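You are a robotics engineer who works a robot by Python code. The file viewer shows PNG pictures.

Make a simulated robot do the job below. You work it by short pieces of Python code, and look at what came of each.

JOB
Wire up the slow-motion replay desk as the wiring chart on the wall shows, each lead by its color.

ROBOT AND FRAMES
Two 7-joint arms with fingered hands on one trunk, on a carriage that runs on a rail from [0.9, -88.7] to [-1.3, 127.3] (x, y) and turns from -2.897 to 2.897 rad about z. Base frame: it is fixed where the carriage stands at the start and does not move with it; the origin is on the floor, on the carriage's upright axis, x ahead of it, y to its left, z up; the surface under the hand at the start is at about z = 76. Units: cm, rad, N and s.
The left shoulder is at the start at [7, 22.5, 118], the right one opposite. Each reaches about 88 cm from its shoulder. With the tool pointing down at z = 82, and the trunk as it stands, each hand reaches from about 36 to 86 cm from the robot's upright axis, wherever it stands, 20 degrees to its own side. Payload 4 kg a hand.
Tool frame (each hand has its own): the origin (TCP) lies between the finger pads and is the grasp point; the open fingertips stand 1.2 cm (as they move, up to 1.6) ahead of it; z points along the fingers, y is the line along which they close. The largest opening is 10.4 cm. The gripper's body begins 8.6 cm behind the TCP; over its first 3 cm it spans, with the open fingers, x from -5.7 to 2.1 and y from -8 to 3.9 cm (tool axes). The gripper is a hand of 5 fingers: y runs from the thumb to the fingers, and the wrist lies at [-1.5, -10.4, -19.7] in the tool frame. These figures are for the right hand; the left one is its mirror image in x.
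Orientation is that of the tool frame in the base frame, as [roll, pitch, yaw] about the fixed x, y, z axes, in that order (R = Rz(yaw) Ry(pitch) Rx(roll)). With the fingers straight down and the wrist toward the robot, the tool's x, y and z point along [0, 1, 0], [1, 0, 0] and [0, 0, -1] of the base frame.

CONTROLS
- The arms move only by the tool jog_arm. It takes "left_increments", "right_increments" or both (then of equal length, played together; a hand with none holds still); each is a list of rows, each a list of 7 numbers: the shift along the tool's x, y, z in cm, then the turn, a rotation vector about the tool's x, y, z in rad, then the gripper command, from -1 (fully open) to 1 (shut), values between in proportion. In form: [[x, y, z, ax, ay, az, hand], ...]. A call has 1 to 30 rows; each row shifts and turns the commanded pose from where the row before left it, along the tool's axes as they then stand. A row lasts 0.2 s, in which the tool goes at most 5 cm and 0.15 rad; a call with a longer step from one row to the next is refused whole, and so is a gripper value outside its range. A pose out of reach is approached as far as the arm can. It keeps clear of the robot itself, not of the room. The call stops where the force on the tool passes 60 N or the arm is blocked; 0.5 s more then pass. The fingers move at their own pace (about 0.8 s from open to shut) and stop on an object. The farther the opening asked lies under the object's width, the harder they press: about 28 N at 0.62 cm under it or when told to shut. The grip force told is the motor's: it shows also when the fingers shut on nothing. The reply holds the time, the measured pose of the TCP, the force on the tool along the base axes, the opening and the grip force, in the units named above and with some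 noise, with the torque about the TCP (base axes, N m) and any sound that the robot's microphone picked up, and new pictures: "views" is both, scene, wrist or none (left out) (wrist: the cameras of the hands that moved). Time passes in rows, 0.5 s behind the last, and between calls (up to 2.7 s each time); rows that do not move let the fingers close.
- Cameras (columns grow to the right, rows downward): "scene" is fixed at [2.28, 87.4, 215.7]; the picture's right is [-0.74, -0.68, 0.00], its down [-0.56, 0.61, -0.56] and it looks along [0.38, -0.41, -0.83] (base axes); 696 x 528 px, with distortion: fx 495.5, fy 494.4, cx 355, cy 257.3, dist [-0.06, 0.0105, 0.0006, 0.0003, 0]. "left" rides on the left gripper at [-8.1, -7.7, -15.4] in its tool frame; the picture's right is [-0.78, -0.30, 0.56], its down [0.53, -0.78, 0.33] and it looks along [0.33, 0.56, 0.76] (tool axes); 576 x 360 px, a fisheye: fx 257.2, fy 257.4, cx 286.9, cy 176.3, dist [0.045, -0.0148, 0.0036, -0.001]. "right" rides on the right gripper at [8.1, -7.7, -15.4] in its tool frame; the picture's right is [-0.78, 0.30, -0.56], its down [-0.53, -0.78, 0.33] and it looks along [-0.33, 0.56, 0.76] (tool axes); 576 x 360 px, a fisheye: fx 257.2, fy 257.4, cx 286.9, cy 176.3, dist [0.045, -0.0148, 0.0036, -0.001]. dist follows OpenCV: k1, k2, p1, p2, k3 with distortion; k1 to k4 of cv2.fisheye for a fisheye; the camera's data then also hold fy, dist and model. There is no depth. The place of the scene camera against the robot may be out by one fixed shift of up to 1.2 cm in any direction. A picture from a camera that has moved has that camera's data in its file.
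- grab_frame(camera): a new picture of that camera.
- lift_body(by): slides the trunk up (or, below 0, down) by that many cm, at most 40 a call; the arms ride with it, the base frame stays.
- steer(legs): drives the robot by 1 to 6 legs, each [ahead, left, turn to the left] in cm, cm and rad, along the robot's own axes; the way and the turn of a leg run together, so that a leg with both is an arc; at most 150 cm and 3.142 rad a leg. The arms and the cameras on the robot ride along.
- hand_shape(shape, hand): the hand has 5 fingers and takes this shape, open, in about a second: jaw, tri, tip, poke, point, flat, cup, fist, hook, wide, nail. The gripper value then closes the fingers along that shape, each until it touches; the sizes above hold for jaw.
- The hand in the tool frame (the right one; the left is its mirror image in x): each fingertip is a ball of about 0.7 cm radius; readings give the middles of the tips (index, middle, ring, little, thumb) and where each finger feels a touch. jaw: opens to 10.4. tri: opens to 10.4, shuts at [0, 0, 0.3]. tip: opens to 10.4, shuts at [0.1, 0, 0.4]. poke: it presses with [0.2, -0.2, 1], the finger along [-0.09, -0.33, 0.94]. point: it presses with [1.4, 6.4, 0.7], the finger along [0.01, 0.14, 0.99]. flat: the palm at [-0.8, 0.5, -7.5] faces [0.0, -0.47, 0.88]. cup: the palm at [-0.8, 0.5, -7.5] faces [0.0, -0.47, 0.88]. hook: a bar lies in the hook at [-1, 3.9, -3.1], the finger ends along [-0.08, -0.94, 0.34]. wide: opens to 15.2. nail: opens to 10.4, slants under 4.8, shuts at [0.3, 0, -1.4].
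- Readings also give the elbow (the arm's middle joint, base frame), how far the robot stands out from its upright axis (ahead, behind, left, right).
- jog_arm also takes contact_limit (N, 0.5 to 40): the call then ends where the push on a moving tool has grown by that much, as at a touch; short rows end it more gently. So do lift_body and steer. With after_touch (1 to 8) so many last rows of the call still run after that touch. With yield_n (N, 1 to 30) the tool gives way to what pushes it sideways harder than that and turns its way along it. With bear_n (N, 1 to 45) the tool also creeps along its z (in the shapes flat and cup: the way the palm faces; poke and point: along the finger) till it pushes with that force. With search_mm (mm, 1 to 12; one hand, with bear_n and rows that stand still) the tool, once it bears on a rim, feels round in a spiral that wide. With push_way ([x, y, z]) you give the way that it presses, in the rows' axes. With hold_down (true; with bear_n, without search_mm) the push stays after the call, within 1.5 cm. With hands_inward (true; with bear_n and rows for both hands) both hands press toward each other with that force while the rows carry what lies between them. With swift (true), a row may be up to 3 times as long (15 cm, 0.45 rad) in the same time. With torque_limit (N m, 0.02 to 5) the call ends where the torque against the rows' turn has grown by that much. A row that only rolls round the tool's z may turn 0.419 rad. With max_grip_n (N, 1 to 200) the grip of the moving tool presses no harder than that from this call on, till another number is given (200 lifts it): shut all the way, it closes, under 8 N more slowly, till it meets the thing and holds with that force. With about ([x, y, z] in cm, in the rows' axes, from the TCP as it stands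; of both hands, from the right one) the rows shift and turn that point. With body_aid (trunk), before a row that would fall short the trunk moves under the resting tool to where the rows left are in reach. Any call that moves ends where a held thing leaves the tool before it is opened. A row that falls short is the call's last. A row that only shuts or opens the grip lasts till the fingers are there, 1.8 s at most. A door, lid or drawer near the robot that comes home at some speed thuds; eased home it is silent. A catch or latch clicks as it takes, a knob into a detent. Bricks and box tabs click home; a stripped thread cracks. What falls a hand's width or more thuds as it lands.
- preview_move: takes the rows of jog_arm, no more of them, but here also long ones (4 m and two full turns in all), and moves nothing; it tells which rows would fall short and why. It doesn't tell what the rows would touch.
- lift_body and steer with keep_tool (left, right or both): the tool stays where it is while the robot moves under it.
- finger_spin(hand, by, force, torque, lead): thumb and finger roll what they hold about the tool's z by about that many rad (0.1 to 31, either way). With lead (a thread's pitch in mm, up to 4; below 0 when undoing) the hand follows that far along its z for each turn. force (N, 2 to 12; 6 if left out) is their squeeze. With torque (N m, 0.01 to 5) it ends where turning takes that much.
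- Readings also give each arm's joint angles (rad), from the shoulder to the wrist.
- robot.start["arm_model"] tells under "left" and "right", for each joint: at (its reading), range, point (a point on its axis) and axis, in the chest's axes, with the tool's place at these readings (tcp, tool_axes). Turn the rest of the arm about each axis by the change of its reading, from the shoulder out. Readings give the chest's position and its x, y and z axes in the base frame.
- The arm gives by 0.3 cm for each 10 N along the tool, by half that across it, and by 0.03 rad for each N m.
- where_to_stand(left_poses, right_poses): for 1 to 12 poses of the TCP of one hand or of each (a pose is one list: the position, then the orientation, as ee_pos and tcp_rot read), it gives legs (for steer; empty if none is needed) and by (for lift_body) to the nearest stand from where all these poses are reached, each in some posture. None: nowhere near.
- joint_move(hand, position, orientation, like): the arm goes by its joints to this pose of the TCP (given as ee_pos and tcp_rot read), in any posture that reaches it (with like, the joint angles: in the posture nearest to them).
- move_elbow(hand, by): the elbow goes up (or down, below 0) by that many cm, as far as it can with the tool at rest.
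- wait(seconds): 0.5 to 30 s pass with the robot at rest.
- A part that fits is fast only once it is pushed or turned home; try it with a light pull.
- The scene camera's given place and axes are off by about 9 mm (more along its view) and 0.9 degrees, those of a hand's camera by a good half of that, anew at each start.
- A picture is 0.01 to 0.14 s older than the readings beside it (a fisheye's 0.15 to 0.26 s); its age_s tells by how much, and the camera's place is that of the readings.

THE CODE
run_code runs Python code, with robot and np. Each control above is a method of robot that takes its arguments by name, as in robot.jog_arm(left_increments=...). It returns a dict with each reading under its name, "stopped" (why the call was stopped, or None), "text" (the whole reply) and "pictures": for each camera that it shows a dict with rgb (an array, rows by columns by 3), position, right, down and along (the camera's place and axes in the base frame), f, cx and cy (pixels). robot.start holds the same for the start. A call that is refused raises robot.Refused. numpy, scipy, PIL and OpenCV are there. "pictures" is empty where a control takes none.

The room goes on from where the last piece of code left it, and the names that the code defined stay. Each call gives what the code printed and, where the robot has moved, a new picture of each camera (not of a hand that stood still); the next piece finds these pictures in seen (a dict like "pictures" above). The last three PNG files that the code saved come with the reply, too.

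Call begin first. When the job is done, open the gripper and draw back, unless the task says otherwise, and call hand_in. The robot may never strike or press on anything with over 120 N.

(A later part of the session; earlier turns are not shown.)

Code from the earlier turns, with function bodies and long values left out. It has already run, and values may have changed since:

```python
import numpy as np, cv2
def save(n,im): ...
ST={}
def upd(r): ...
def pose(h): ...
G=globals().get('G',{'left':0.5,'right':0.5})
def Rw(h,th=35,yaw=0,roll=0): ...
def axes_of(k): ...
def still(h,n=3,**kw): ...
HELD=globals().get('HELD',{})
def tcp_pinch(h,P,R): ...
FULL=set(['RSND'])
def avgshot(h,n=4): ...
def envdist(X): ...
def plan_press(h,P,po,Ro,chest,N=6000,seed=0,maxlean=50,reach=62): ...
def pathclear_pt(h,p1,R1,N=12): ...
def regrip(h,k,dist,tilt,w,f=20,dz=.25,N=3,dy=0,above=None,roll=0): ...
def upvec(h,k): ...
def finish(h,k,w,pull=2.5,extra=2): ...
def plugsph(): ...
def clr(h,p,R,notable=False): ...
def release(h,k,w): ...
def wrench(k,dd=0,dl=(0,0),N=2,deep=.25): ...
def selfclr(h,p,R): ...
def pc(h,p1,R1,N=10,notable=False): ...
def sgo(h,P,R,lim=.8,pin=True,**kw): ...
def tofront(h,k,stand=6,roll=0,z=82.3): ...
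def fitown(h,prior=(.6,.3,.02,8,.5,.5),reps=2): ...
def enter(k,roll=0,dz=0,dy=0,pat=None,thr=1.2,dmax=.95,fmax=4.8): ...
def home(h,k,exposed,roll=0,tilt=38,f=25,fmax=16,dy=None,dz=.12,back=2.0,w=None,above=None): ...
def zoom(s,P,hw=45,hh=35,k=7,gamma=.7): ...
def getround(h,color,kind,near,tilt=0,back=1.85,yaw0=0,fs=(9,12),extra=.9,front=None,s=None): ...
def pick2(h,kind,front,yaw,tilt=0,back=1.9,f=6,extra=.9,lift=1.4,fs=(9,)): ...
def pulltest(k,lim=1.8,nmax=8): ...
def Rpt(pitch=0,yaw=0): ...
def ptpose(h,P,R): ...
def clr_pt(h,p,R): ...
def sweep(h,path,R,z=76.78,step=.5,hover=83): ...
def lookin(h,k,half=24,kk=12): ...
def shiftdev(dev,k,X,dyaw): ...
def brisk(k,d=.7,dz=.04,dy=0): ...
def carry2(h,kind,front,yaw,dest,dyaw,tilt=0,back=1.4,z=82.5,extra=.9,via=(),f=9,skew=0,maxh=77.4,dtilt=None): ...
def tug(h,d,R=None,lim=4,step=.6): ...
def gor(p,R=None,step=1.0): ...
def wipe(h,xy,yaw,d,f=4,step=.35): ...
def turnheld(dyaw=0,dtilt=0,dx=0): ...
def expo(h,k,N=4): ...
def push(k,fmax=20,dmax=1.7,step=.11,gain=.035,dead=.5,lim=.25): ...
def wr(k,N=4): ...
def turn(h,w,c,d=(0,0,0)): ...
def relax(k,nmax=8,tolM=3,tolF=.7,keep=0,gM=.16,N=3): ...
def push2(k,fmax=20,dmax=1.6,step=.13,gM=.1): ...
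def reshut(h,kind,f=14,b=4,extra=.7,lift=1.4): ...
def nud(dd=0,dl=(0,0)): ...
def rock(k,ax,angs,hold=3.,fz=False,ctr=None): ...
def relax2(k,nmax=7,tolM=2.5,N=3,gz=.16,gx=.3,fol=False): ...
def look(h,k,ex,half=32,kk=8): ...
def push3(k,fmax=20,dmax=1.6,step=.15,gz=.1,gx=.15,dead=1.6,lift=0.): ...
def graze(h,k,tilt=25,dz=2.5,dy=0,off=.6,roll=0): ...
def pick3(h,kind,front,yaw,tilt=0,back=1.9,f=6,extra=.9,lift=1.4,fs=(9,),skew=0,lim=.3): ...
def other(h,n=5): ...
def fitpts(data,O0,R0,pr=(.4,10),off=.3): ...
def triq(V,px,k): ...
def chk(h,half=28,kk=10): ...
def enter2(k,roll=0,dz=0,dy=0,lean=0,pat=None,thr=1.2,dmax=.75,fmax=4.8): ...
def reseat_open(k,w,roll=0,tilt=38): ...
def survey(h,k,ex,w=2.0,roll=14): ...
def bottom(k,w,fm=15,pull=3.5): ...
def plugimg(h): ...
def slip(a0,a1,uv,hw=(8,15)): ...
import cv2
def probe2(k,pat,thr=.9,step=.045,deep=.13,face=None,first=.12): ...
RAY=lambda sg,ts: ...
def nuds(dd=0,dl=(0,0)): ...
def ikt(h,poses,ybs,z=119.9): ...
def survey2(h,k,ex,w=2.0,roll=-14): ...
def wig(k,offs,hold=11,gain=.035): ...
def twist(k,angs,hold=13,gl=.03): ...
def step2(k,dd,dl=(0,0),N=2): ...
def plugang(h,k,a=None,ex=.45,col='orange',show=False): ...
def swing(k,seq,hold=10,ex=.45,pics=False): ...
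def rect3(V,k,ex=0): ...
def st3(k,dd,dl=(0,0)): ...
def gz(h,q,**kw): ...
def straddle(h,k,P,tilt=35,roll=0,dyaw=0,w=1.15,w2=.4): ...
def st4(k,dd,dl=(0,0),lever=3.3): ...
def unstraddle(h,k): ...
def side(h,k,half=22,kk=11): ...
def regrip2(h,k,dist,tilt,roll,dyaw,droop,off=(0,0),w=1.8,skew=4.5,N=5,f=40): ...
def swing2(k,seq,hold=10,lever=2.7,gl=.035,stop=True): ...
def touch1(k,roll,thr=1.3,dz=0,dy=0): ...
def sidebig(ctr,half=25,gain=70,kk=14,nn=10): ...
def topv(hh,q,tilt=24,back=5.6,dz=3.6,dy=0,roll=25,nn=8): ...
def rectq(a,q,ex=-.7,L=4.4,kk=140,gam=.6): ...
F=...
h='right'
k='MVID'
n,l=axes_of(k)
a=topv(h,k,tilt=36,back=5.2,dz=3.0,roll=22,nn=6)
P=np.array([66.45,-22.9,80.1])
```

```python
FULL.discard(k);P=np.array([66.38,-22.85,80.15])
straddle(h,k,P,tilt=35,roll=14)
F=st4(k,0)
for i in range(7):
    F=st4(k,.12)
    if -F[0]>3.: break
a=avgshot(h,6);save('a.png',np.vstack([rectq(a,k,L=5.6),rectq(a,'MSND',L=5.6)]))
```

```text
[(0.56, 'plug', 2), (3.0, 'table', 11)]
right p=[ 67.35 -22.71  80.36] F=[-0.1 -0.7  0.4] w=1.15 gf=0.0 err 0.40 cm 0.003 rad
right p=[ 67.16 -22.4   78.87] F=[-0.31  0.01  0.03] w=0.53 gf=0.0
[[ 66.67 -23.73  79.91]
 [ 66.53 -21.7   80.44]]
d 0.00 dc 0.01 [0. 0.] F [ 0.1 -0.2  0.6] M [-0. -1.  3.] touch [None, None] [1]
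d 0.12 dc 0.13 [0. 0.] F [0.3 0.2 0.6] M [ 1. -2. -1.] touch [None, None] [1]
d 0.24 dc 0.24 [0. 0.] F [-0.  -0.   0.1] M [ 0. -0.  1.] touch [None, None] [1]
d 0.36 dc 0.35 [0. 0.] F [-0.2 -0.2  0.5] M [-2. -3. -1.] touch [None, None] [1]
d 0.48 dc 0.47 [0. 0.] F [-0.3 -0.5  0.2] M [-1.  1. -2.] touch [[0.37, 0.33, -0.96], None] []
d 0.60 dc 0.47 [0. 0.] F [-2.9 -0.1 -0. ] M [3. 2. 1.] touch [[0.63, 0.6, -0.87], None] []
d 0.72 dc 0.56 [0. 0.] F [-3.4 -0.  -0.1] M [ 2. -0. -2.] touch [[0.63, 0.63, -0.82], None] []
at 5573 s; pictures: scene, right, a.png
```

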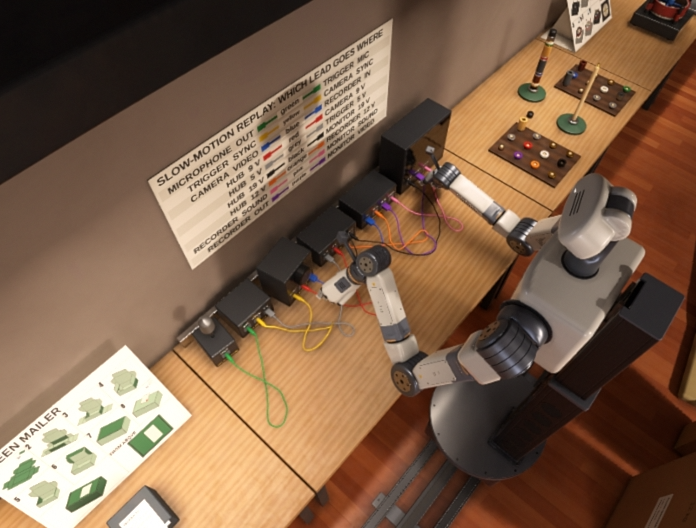

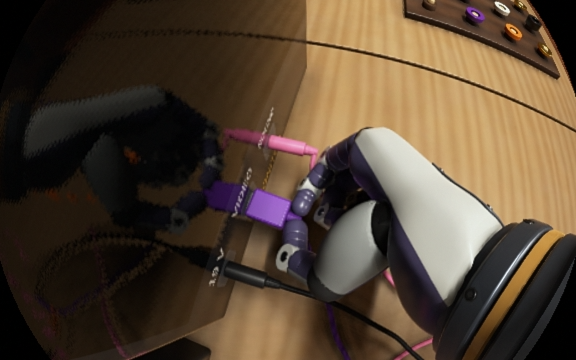

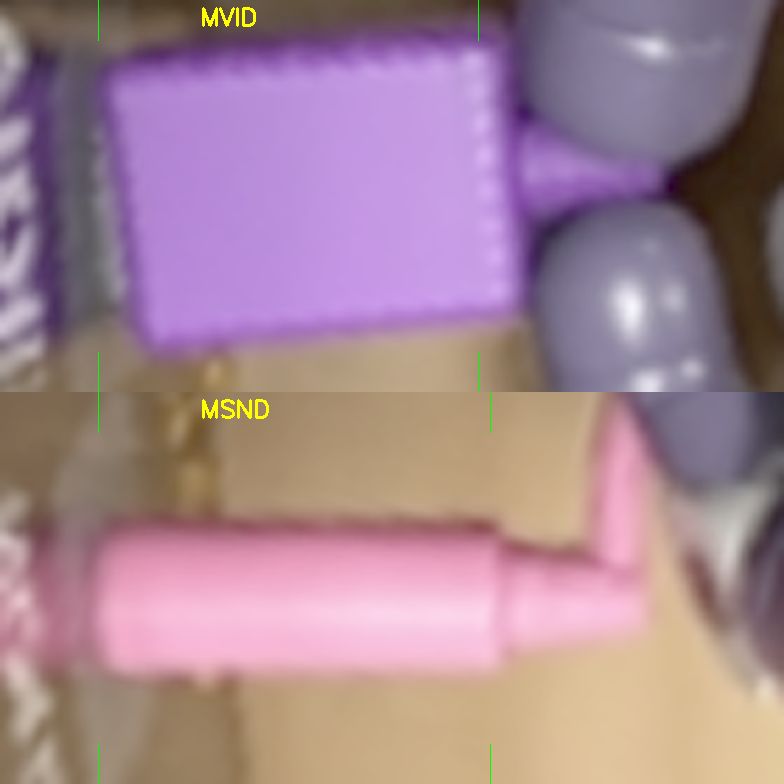

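```python
for i in range(10):
    F=st4(k,float(np.clip((11.5+F[0])*.03,0,.08)),(-.035,0))
    if abs(F[1])>3: break
a=avgshot(h,6);save('a.png',np.vstack([rectq(a,k,L=5.6),rectq(a,'MSND',L=5.6)]))
```

```text
d 0.80 dc 0.52 [-0.04  0.  ] F [-6.2 -0.1 -0.1] M [ 1.  5. -2.] touch [[0.68, 0.54, -0.75], None] []
d 0.88 dc 0.49 [-0.07  0.  ] F [-8.6 -0.6 -0.1] M [-2.  3. -2.] touch [[0.66, 0.52, -0.71], [0.79, -0.46, -0.81]] []
d 0.96 dc 0.56 [-0.11  0.  ] F [-8.7 -0.3 -0.4] M [ 1.  5. -3.] touch [[0.73, 0.59, -0.77], None] []
d 1.04 dc 0.62 [-0.14  0.  ] F [-9.2 -0.1 -0.5] M [ 2.  3. -4.] touch [[0.71, 0.5, -0.79], [0.83, -0.59, -0.8]] []
d 1.11 dc 0.58 [-0.18  0.  ] F [-11.6   0.1   0.1] M [-3.  3.  1.] touch [[0.73, 0.44, -0.83], [0.83, -0.5, -0.79]] []
d 1.11 dc 0.57 [-0.21  0.  ] F [-11.9  -0.    0.4] M [-2.  4. -0.] touch [[0.68, 0.49, -0.74], [0.83, -0.51, -0.79]] []
d 1.11 dc 0.60 [-0.25  0.  ] F [-11.2  -0.1  -0.1] M [-4.  2. -0.] touch [[0.7, 0.46, -0.76], [0.76, -0.52, -0.78]] []
d 1.12 dc 0.64 [-0.28  0.  ] F [-10.4   0.8   0.1] M [3. 3. 2.] touch [[0.6, 0.51, -0.79], [0.77, -0.47, -0.8]] []
d 1.15 dc 0.59 [-0.32  0.  ] F [-12.3   0.4   0. ] M [-2.  4. -3.] touch [[0.52, 0.45, -0.7], [0.73, -0.47, -0.93]] []
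d 1.15 dc 0.68 [-0.35  0.  ] F [-10.3   1.2   0.8] M [2. 1. 3.] touch [[0.59, 0.48, -0.8], [0.82, -0.49, -0.78]] []
at 5590 s; pictures: scene, a.png
```

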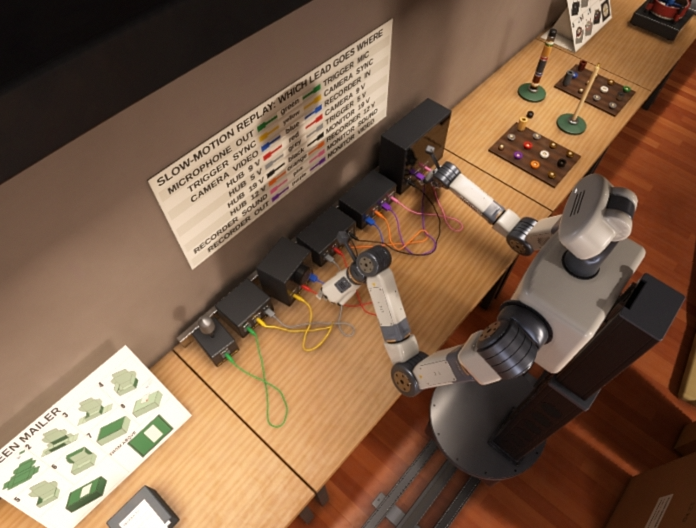

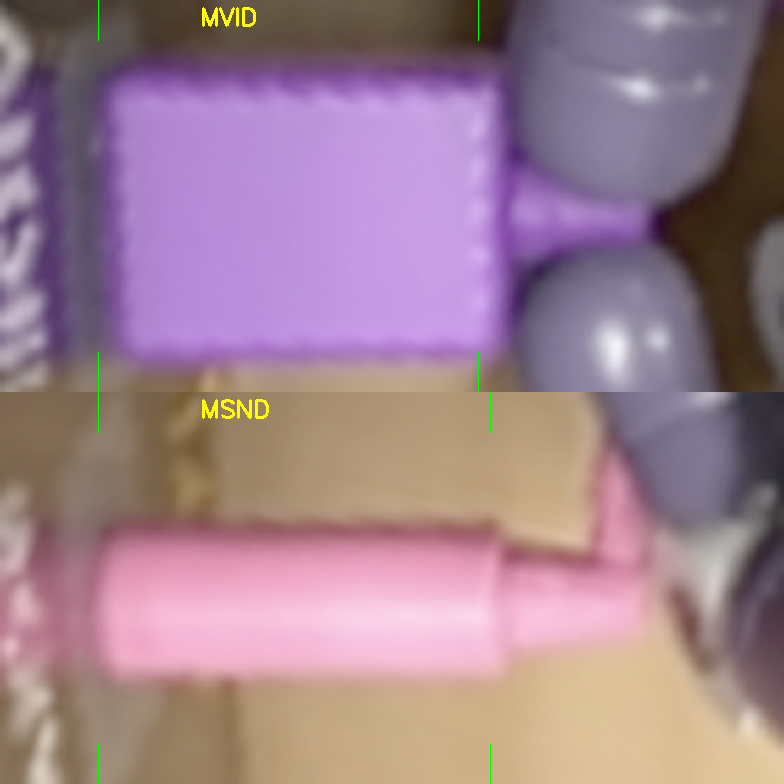

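```python
for i in range(2): F=st4(k,.06,(.02,0))
for i in range(3): F=st4(k,-.2)
unstraddle(h,k)
a=topv(h,k,tilt=36,back=5.6,dz=3.2,roll=22,nn=6);upd(robot.wait(seconds=10));b=avgshot(h,6)
save('a.png',np.vstack([np.hstack([rectq(a,k,L=5),rectq(b,k,L=5)]),np.hstack([rectq(b,'MSND',L=5),rectq(b,'M19',L=5)])]))
```

```text
d 1.21 dc 0.68 [-0.33  0.  ] F [-11.6  -0.    0.3] M [3. 3. 0.] touch [[0.61, 0.54, -0.78], [0.75, -0.49, -0.91]] []
d 1.27 dc 0.66 [-0.31  0.  ] F [-13.5  -0.1   0.8] M [-3.  4.  1.] touch [[0.67, 0.45, -0.74], [0.87, -0.5, -0.78]] []
d 1.07 dc 0.66 [-0.31  0.  ] F [-8.9 -0.5  0.8] M [-1.  5. -2.] touch [[0.63, 0.5, -0.83], [0.73, -0.52, -0.83]] []
d 0.87 dc 0.61 [-0.31  0.  ] F [-5.8 -0.8  0.4] M [-3.  2. -1.] touch [[0.63, 0.57, -0.79], [0.84, -0.49, -0.78]] []
d 0.67 dc 0.54 [-0.31  0.  ] F [-2.7 -0.7  0.5] M [-2.  1. -4.] touch [[0.52, 0.52, -1.02], [0.82, -0.54, -0.85]] []
at 5613 s; pictures: scene, right, a.png
```

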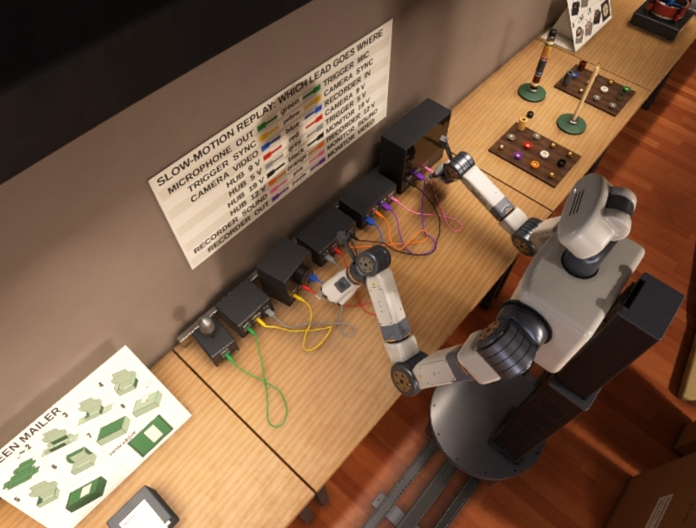

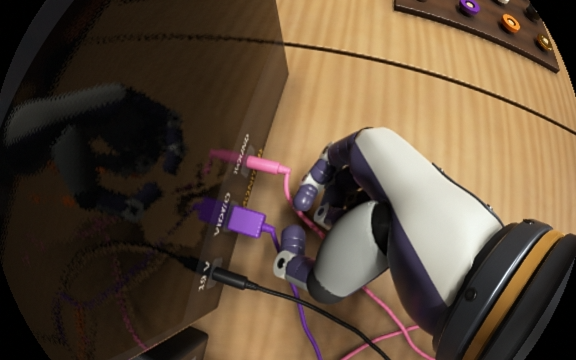

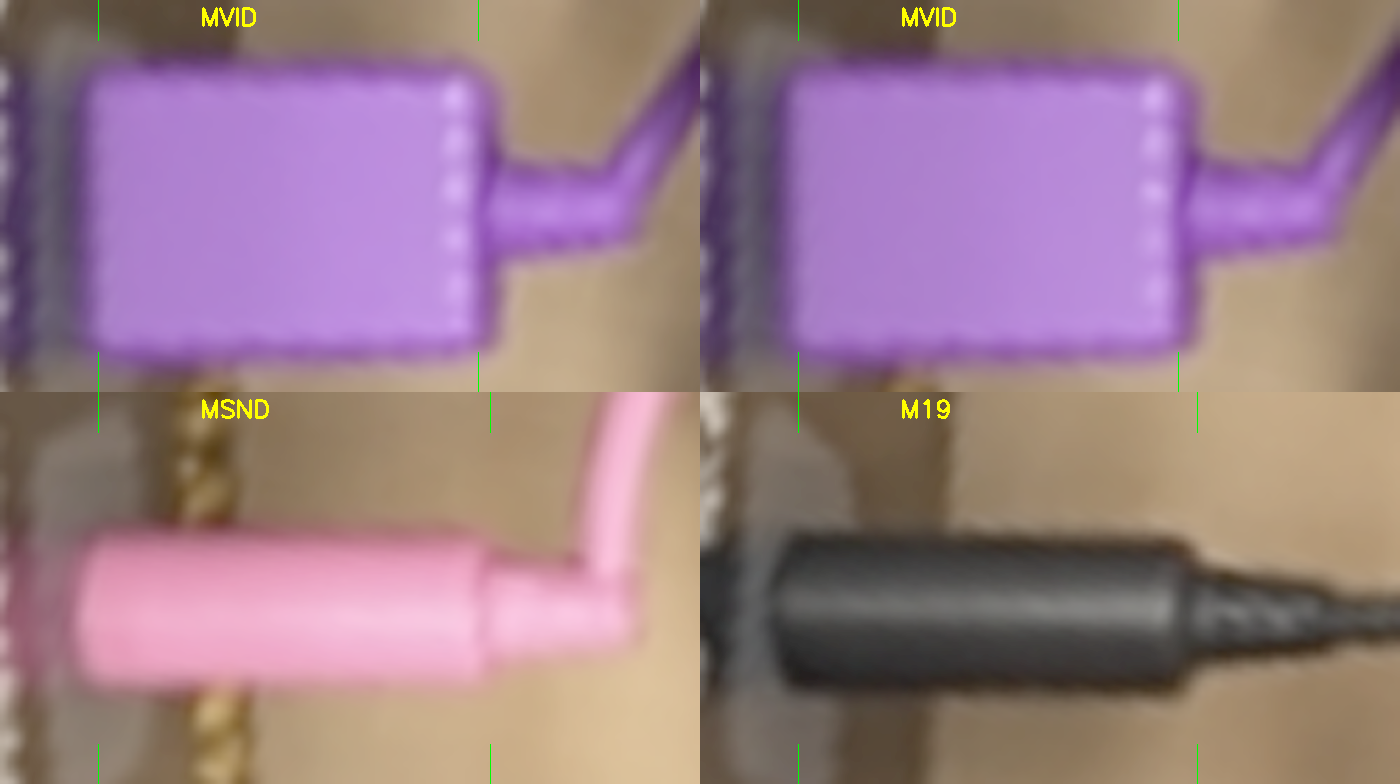

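```python
sgo(h,[58,-20,89],Rw(h,28,5,15),step=2)
sgo(h,[47,-14,96],Rw(h,15,15,14),step=2.5)
sgo('left',[47,40,96],Rw('left',15,-18,-14),step=2.5)
for hh in('left','right'):
    G[hh]=-1.;still(hh,n=5,quiet=True)
r=upd(robot.wait(seconds=3))
print(pose('left')[0],pose('right')[0],ST['left_gripper_width'],ST['right_gripper_width'],ST['left_wrist_force'],ST['right_wrist_force'],ST.get('left_touch'),ST.get('right_touch'))
s=np.mean([robot.grab_frame(camera='scene')['pictures']['scene']['rgb'].astype(np.float32) for i in range(6)],0)
s0=robot.start['pictures']['scene']['rgb']
f=lambda im:cv2.resize(np.asarray(im,np.float32)[90:440,160:500],None,fx=2.2,fy=2.2,interpolation=cv2.INTER_CUBIC).clip(0,255).astype(np.uint8)
save('a.png',np.hstack([f(s0),f(s)]));save('b.png',np.hstack([s0,s.astype(np.uint8)]))
```

```text
left p=[46.96 39.54 95.1 ] F=[ 0.6  0.3 -0.1] w=1.17 gf=0.0 err 0.60 cm 0.008 rad
[46.96 39.55 95.08] [ 47.01 -13.78  94.61] 9.51 9.84 [0.8, -0.1, -0.4] [0.9, 0.3, -0.1] [[-0.37, 0.29, -1.22], None, None, None, None] [[0.52, 0.52, -1.02], None, None, None, [0.82, -0.54, -0.85]]
at 5640 s; pictures: scene, right, left, a.png, b.png
```

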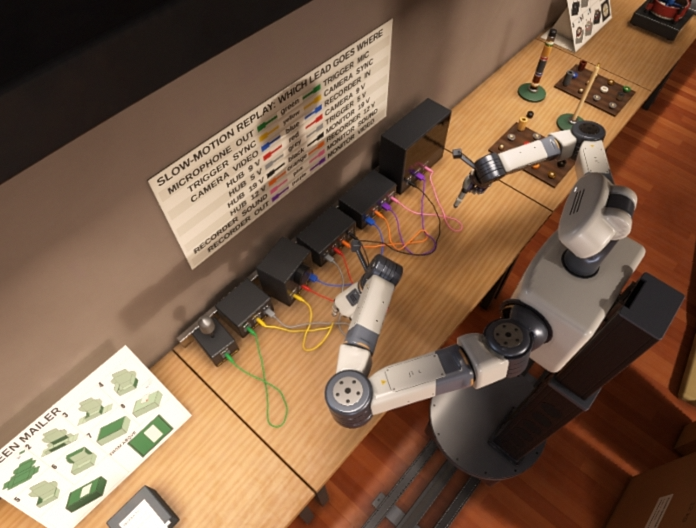

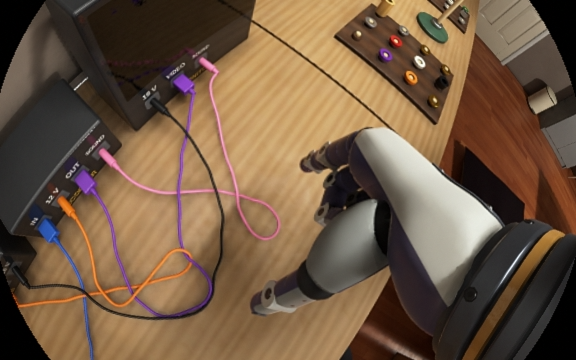

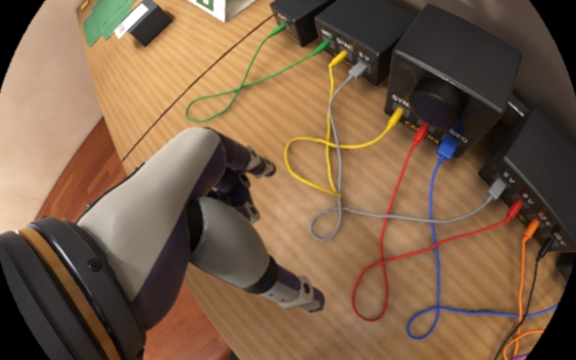

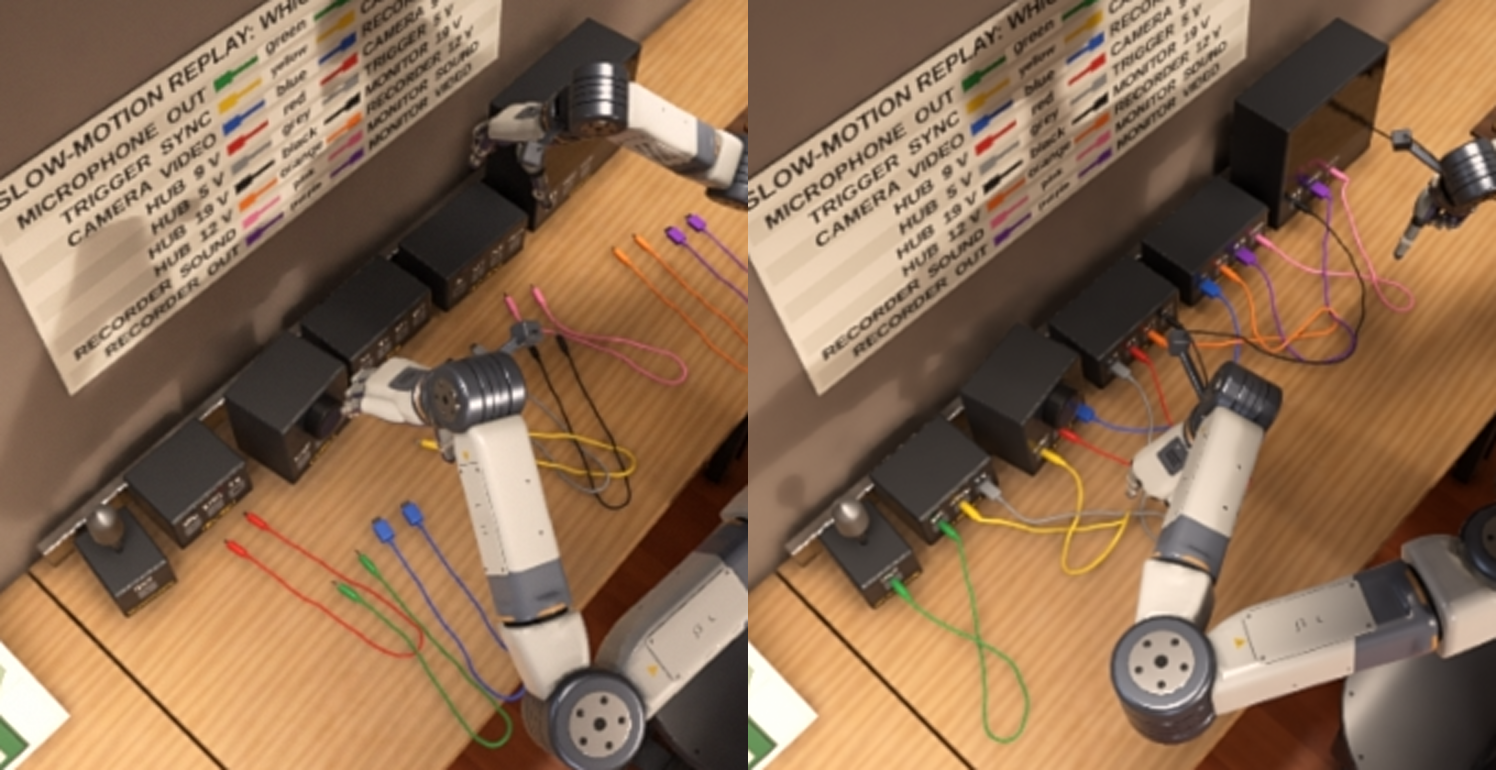

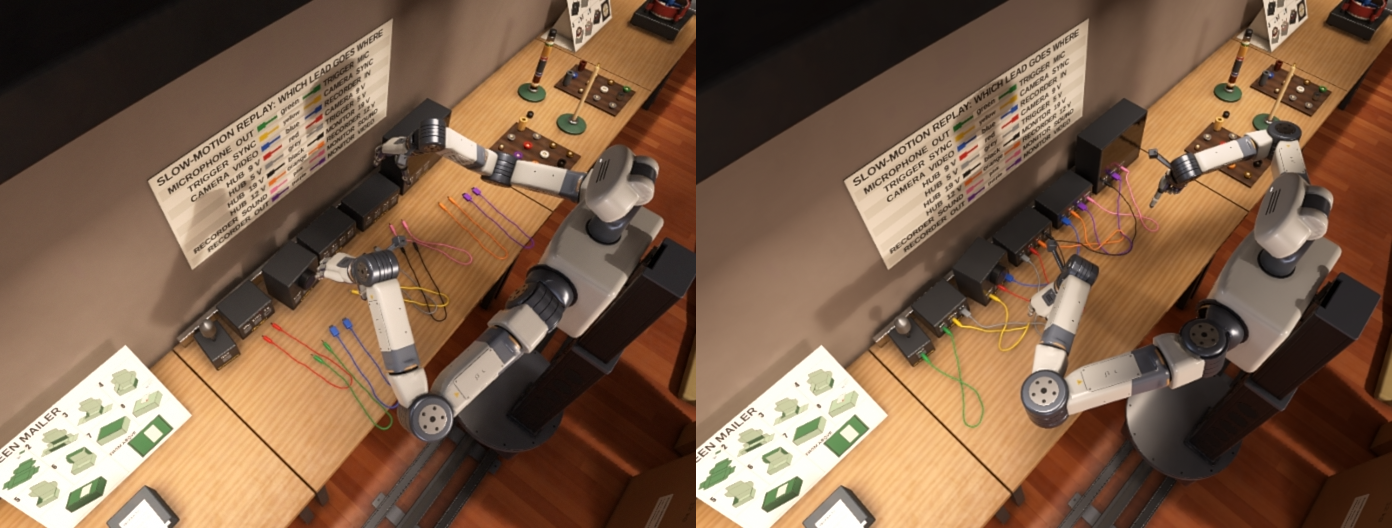

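```python
r=robot.wait(seconds=2);print({a:b for a,b in r.items() if 'touch' in a or 'force' in a or 'width' in a or a=='stopped'});print(r['text'][:1500])
```

```text
{'stopped': None, 'left_wrist_force': [0.2, 0.5, 0.3], 'left_mean force': [-0.06, -0.15, 0.08], 'left_gripper_width': 9.51, 'left_grip_force': 0.1, 'right_wrist_force': [-0.1, 0.9, -0.5], 'right_mean force': [0.15, -0.14, -0.07], 'right_gripper_width': 9.84, 'right_grip_force': 0.0}
clock: 5644.1
left_ee_pos: [46.96, 39.55, 95.08]
left_tcp_rot: [-2.884, 0.248, 2.892]
left_wrist_force: [0.2, 0.5, 0.3]
left_mean force: [-0.06, -0.15, 0.08]
left_moment: [0.0, 0.03, 0.02]
left_gripper_width: 9.51
left_grip_force: 0.1
left_shape: nail
left_fingertips: [[0.0, 5.27, 0.38], [0.94, -0.33, -4.67], [2.58, -0.73, -5.5], [3.62, -0.82, -6.19], [-0.11, -5.96, 0.16]]
left_joint angles: [1.389, 1.068, -1.508, 2.227, 1.011, -1.705, 2.494]
left_elbow: [24.29, 64.64, 117.12]
right_ee_pos: [47.01, -13.78, 94.61]
right_tcp_rot: [-2.888, -0.255, 0.193]
right_wrist_force: [-0.1, 0.9, -0.5]
right_mean force: [0.15, -0.14, -0.07]
right_moment: [0.0, -0.01, -0.02]
right_gripper_width: 9.84
right_grip_force: 0.0
right_shape: nail
right_fingertips: [[-0.01, 5.94, 0.19], [-0.95, -0.35, -4.69], [-2.47, -0.74, -5.54], [-3.66, -0.78, -6.21], [0.0, -5.98, 0.11]]
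right_joint angles: [1.307, 1.087, -1.436, 2.232, 0.983, -1.747, 2.538]
right_elbow: [24.37, -38.58, 115.62]
trunk travel left (down, up): [-69.2, 24.8]
robot x, y, heading: [-0.42, 13.37, 0.009]
stands out: [50.1, 22.8, 136.2, 123.8]
chest position: [-0.19, 13.15, 119.91]
chest axes: [[1.0, 0.0094, 0.0], [-0.0094, 1.0, 0.0], [0.0, 0.0, 1.0]]
at 5644 s; pictures: scene
```

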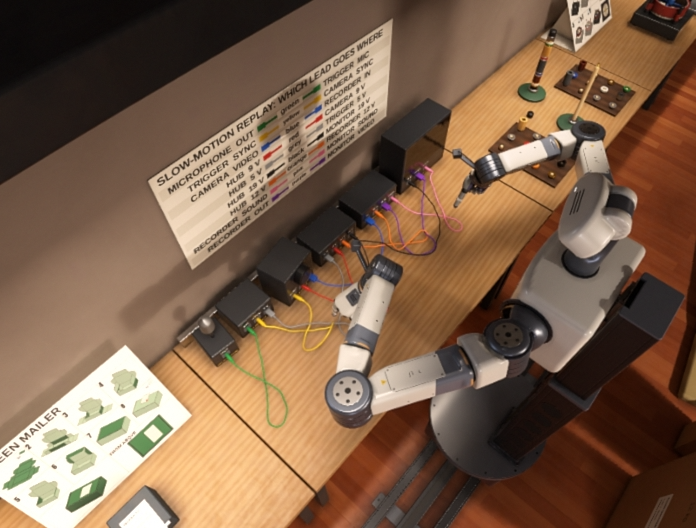

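Request:
hand_in()

```text
Handed in.
```

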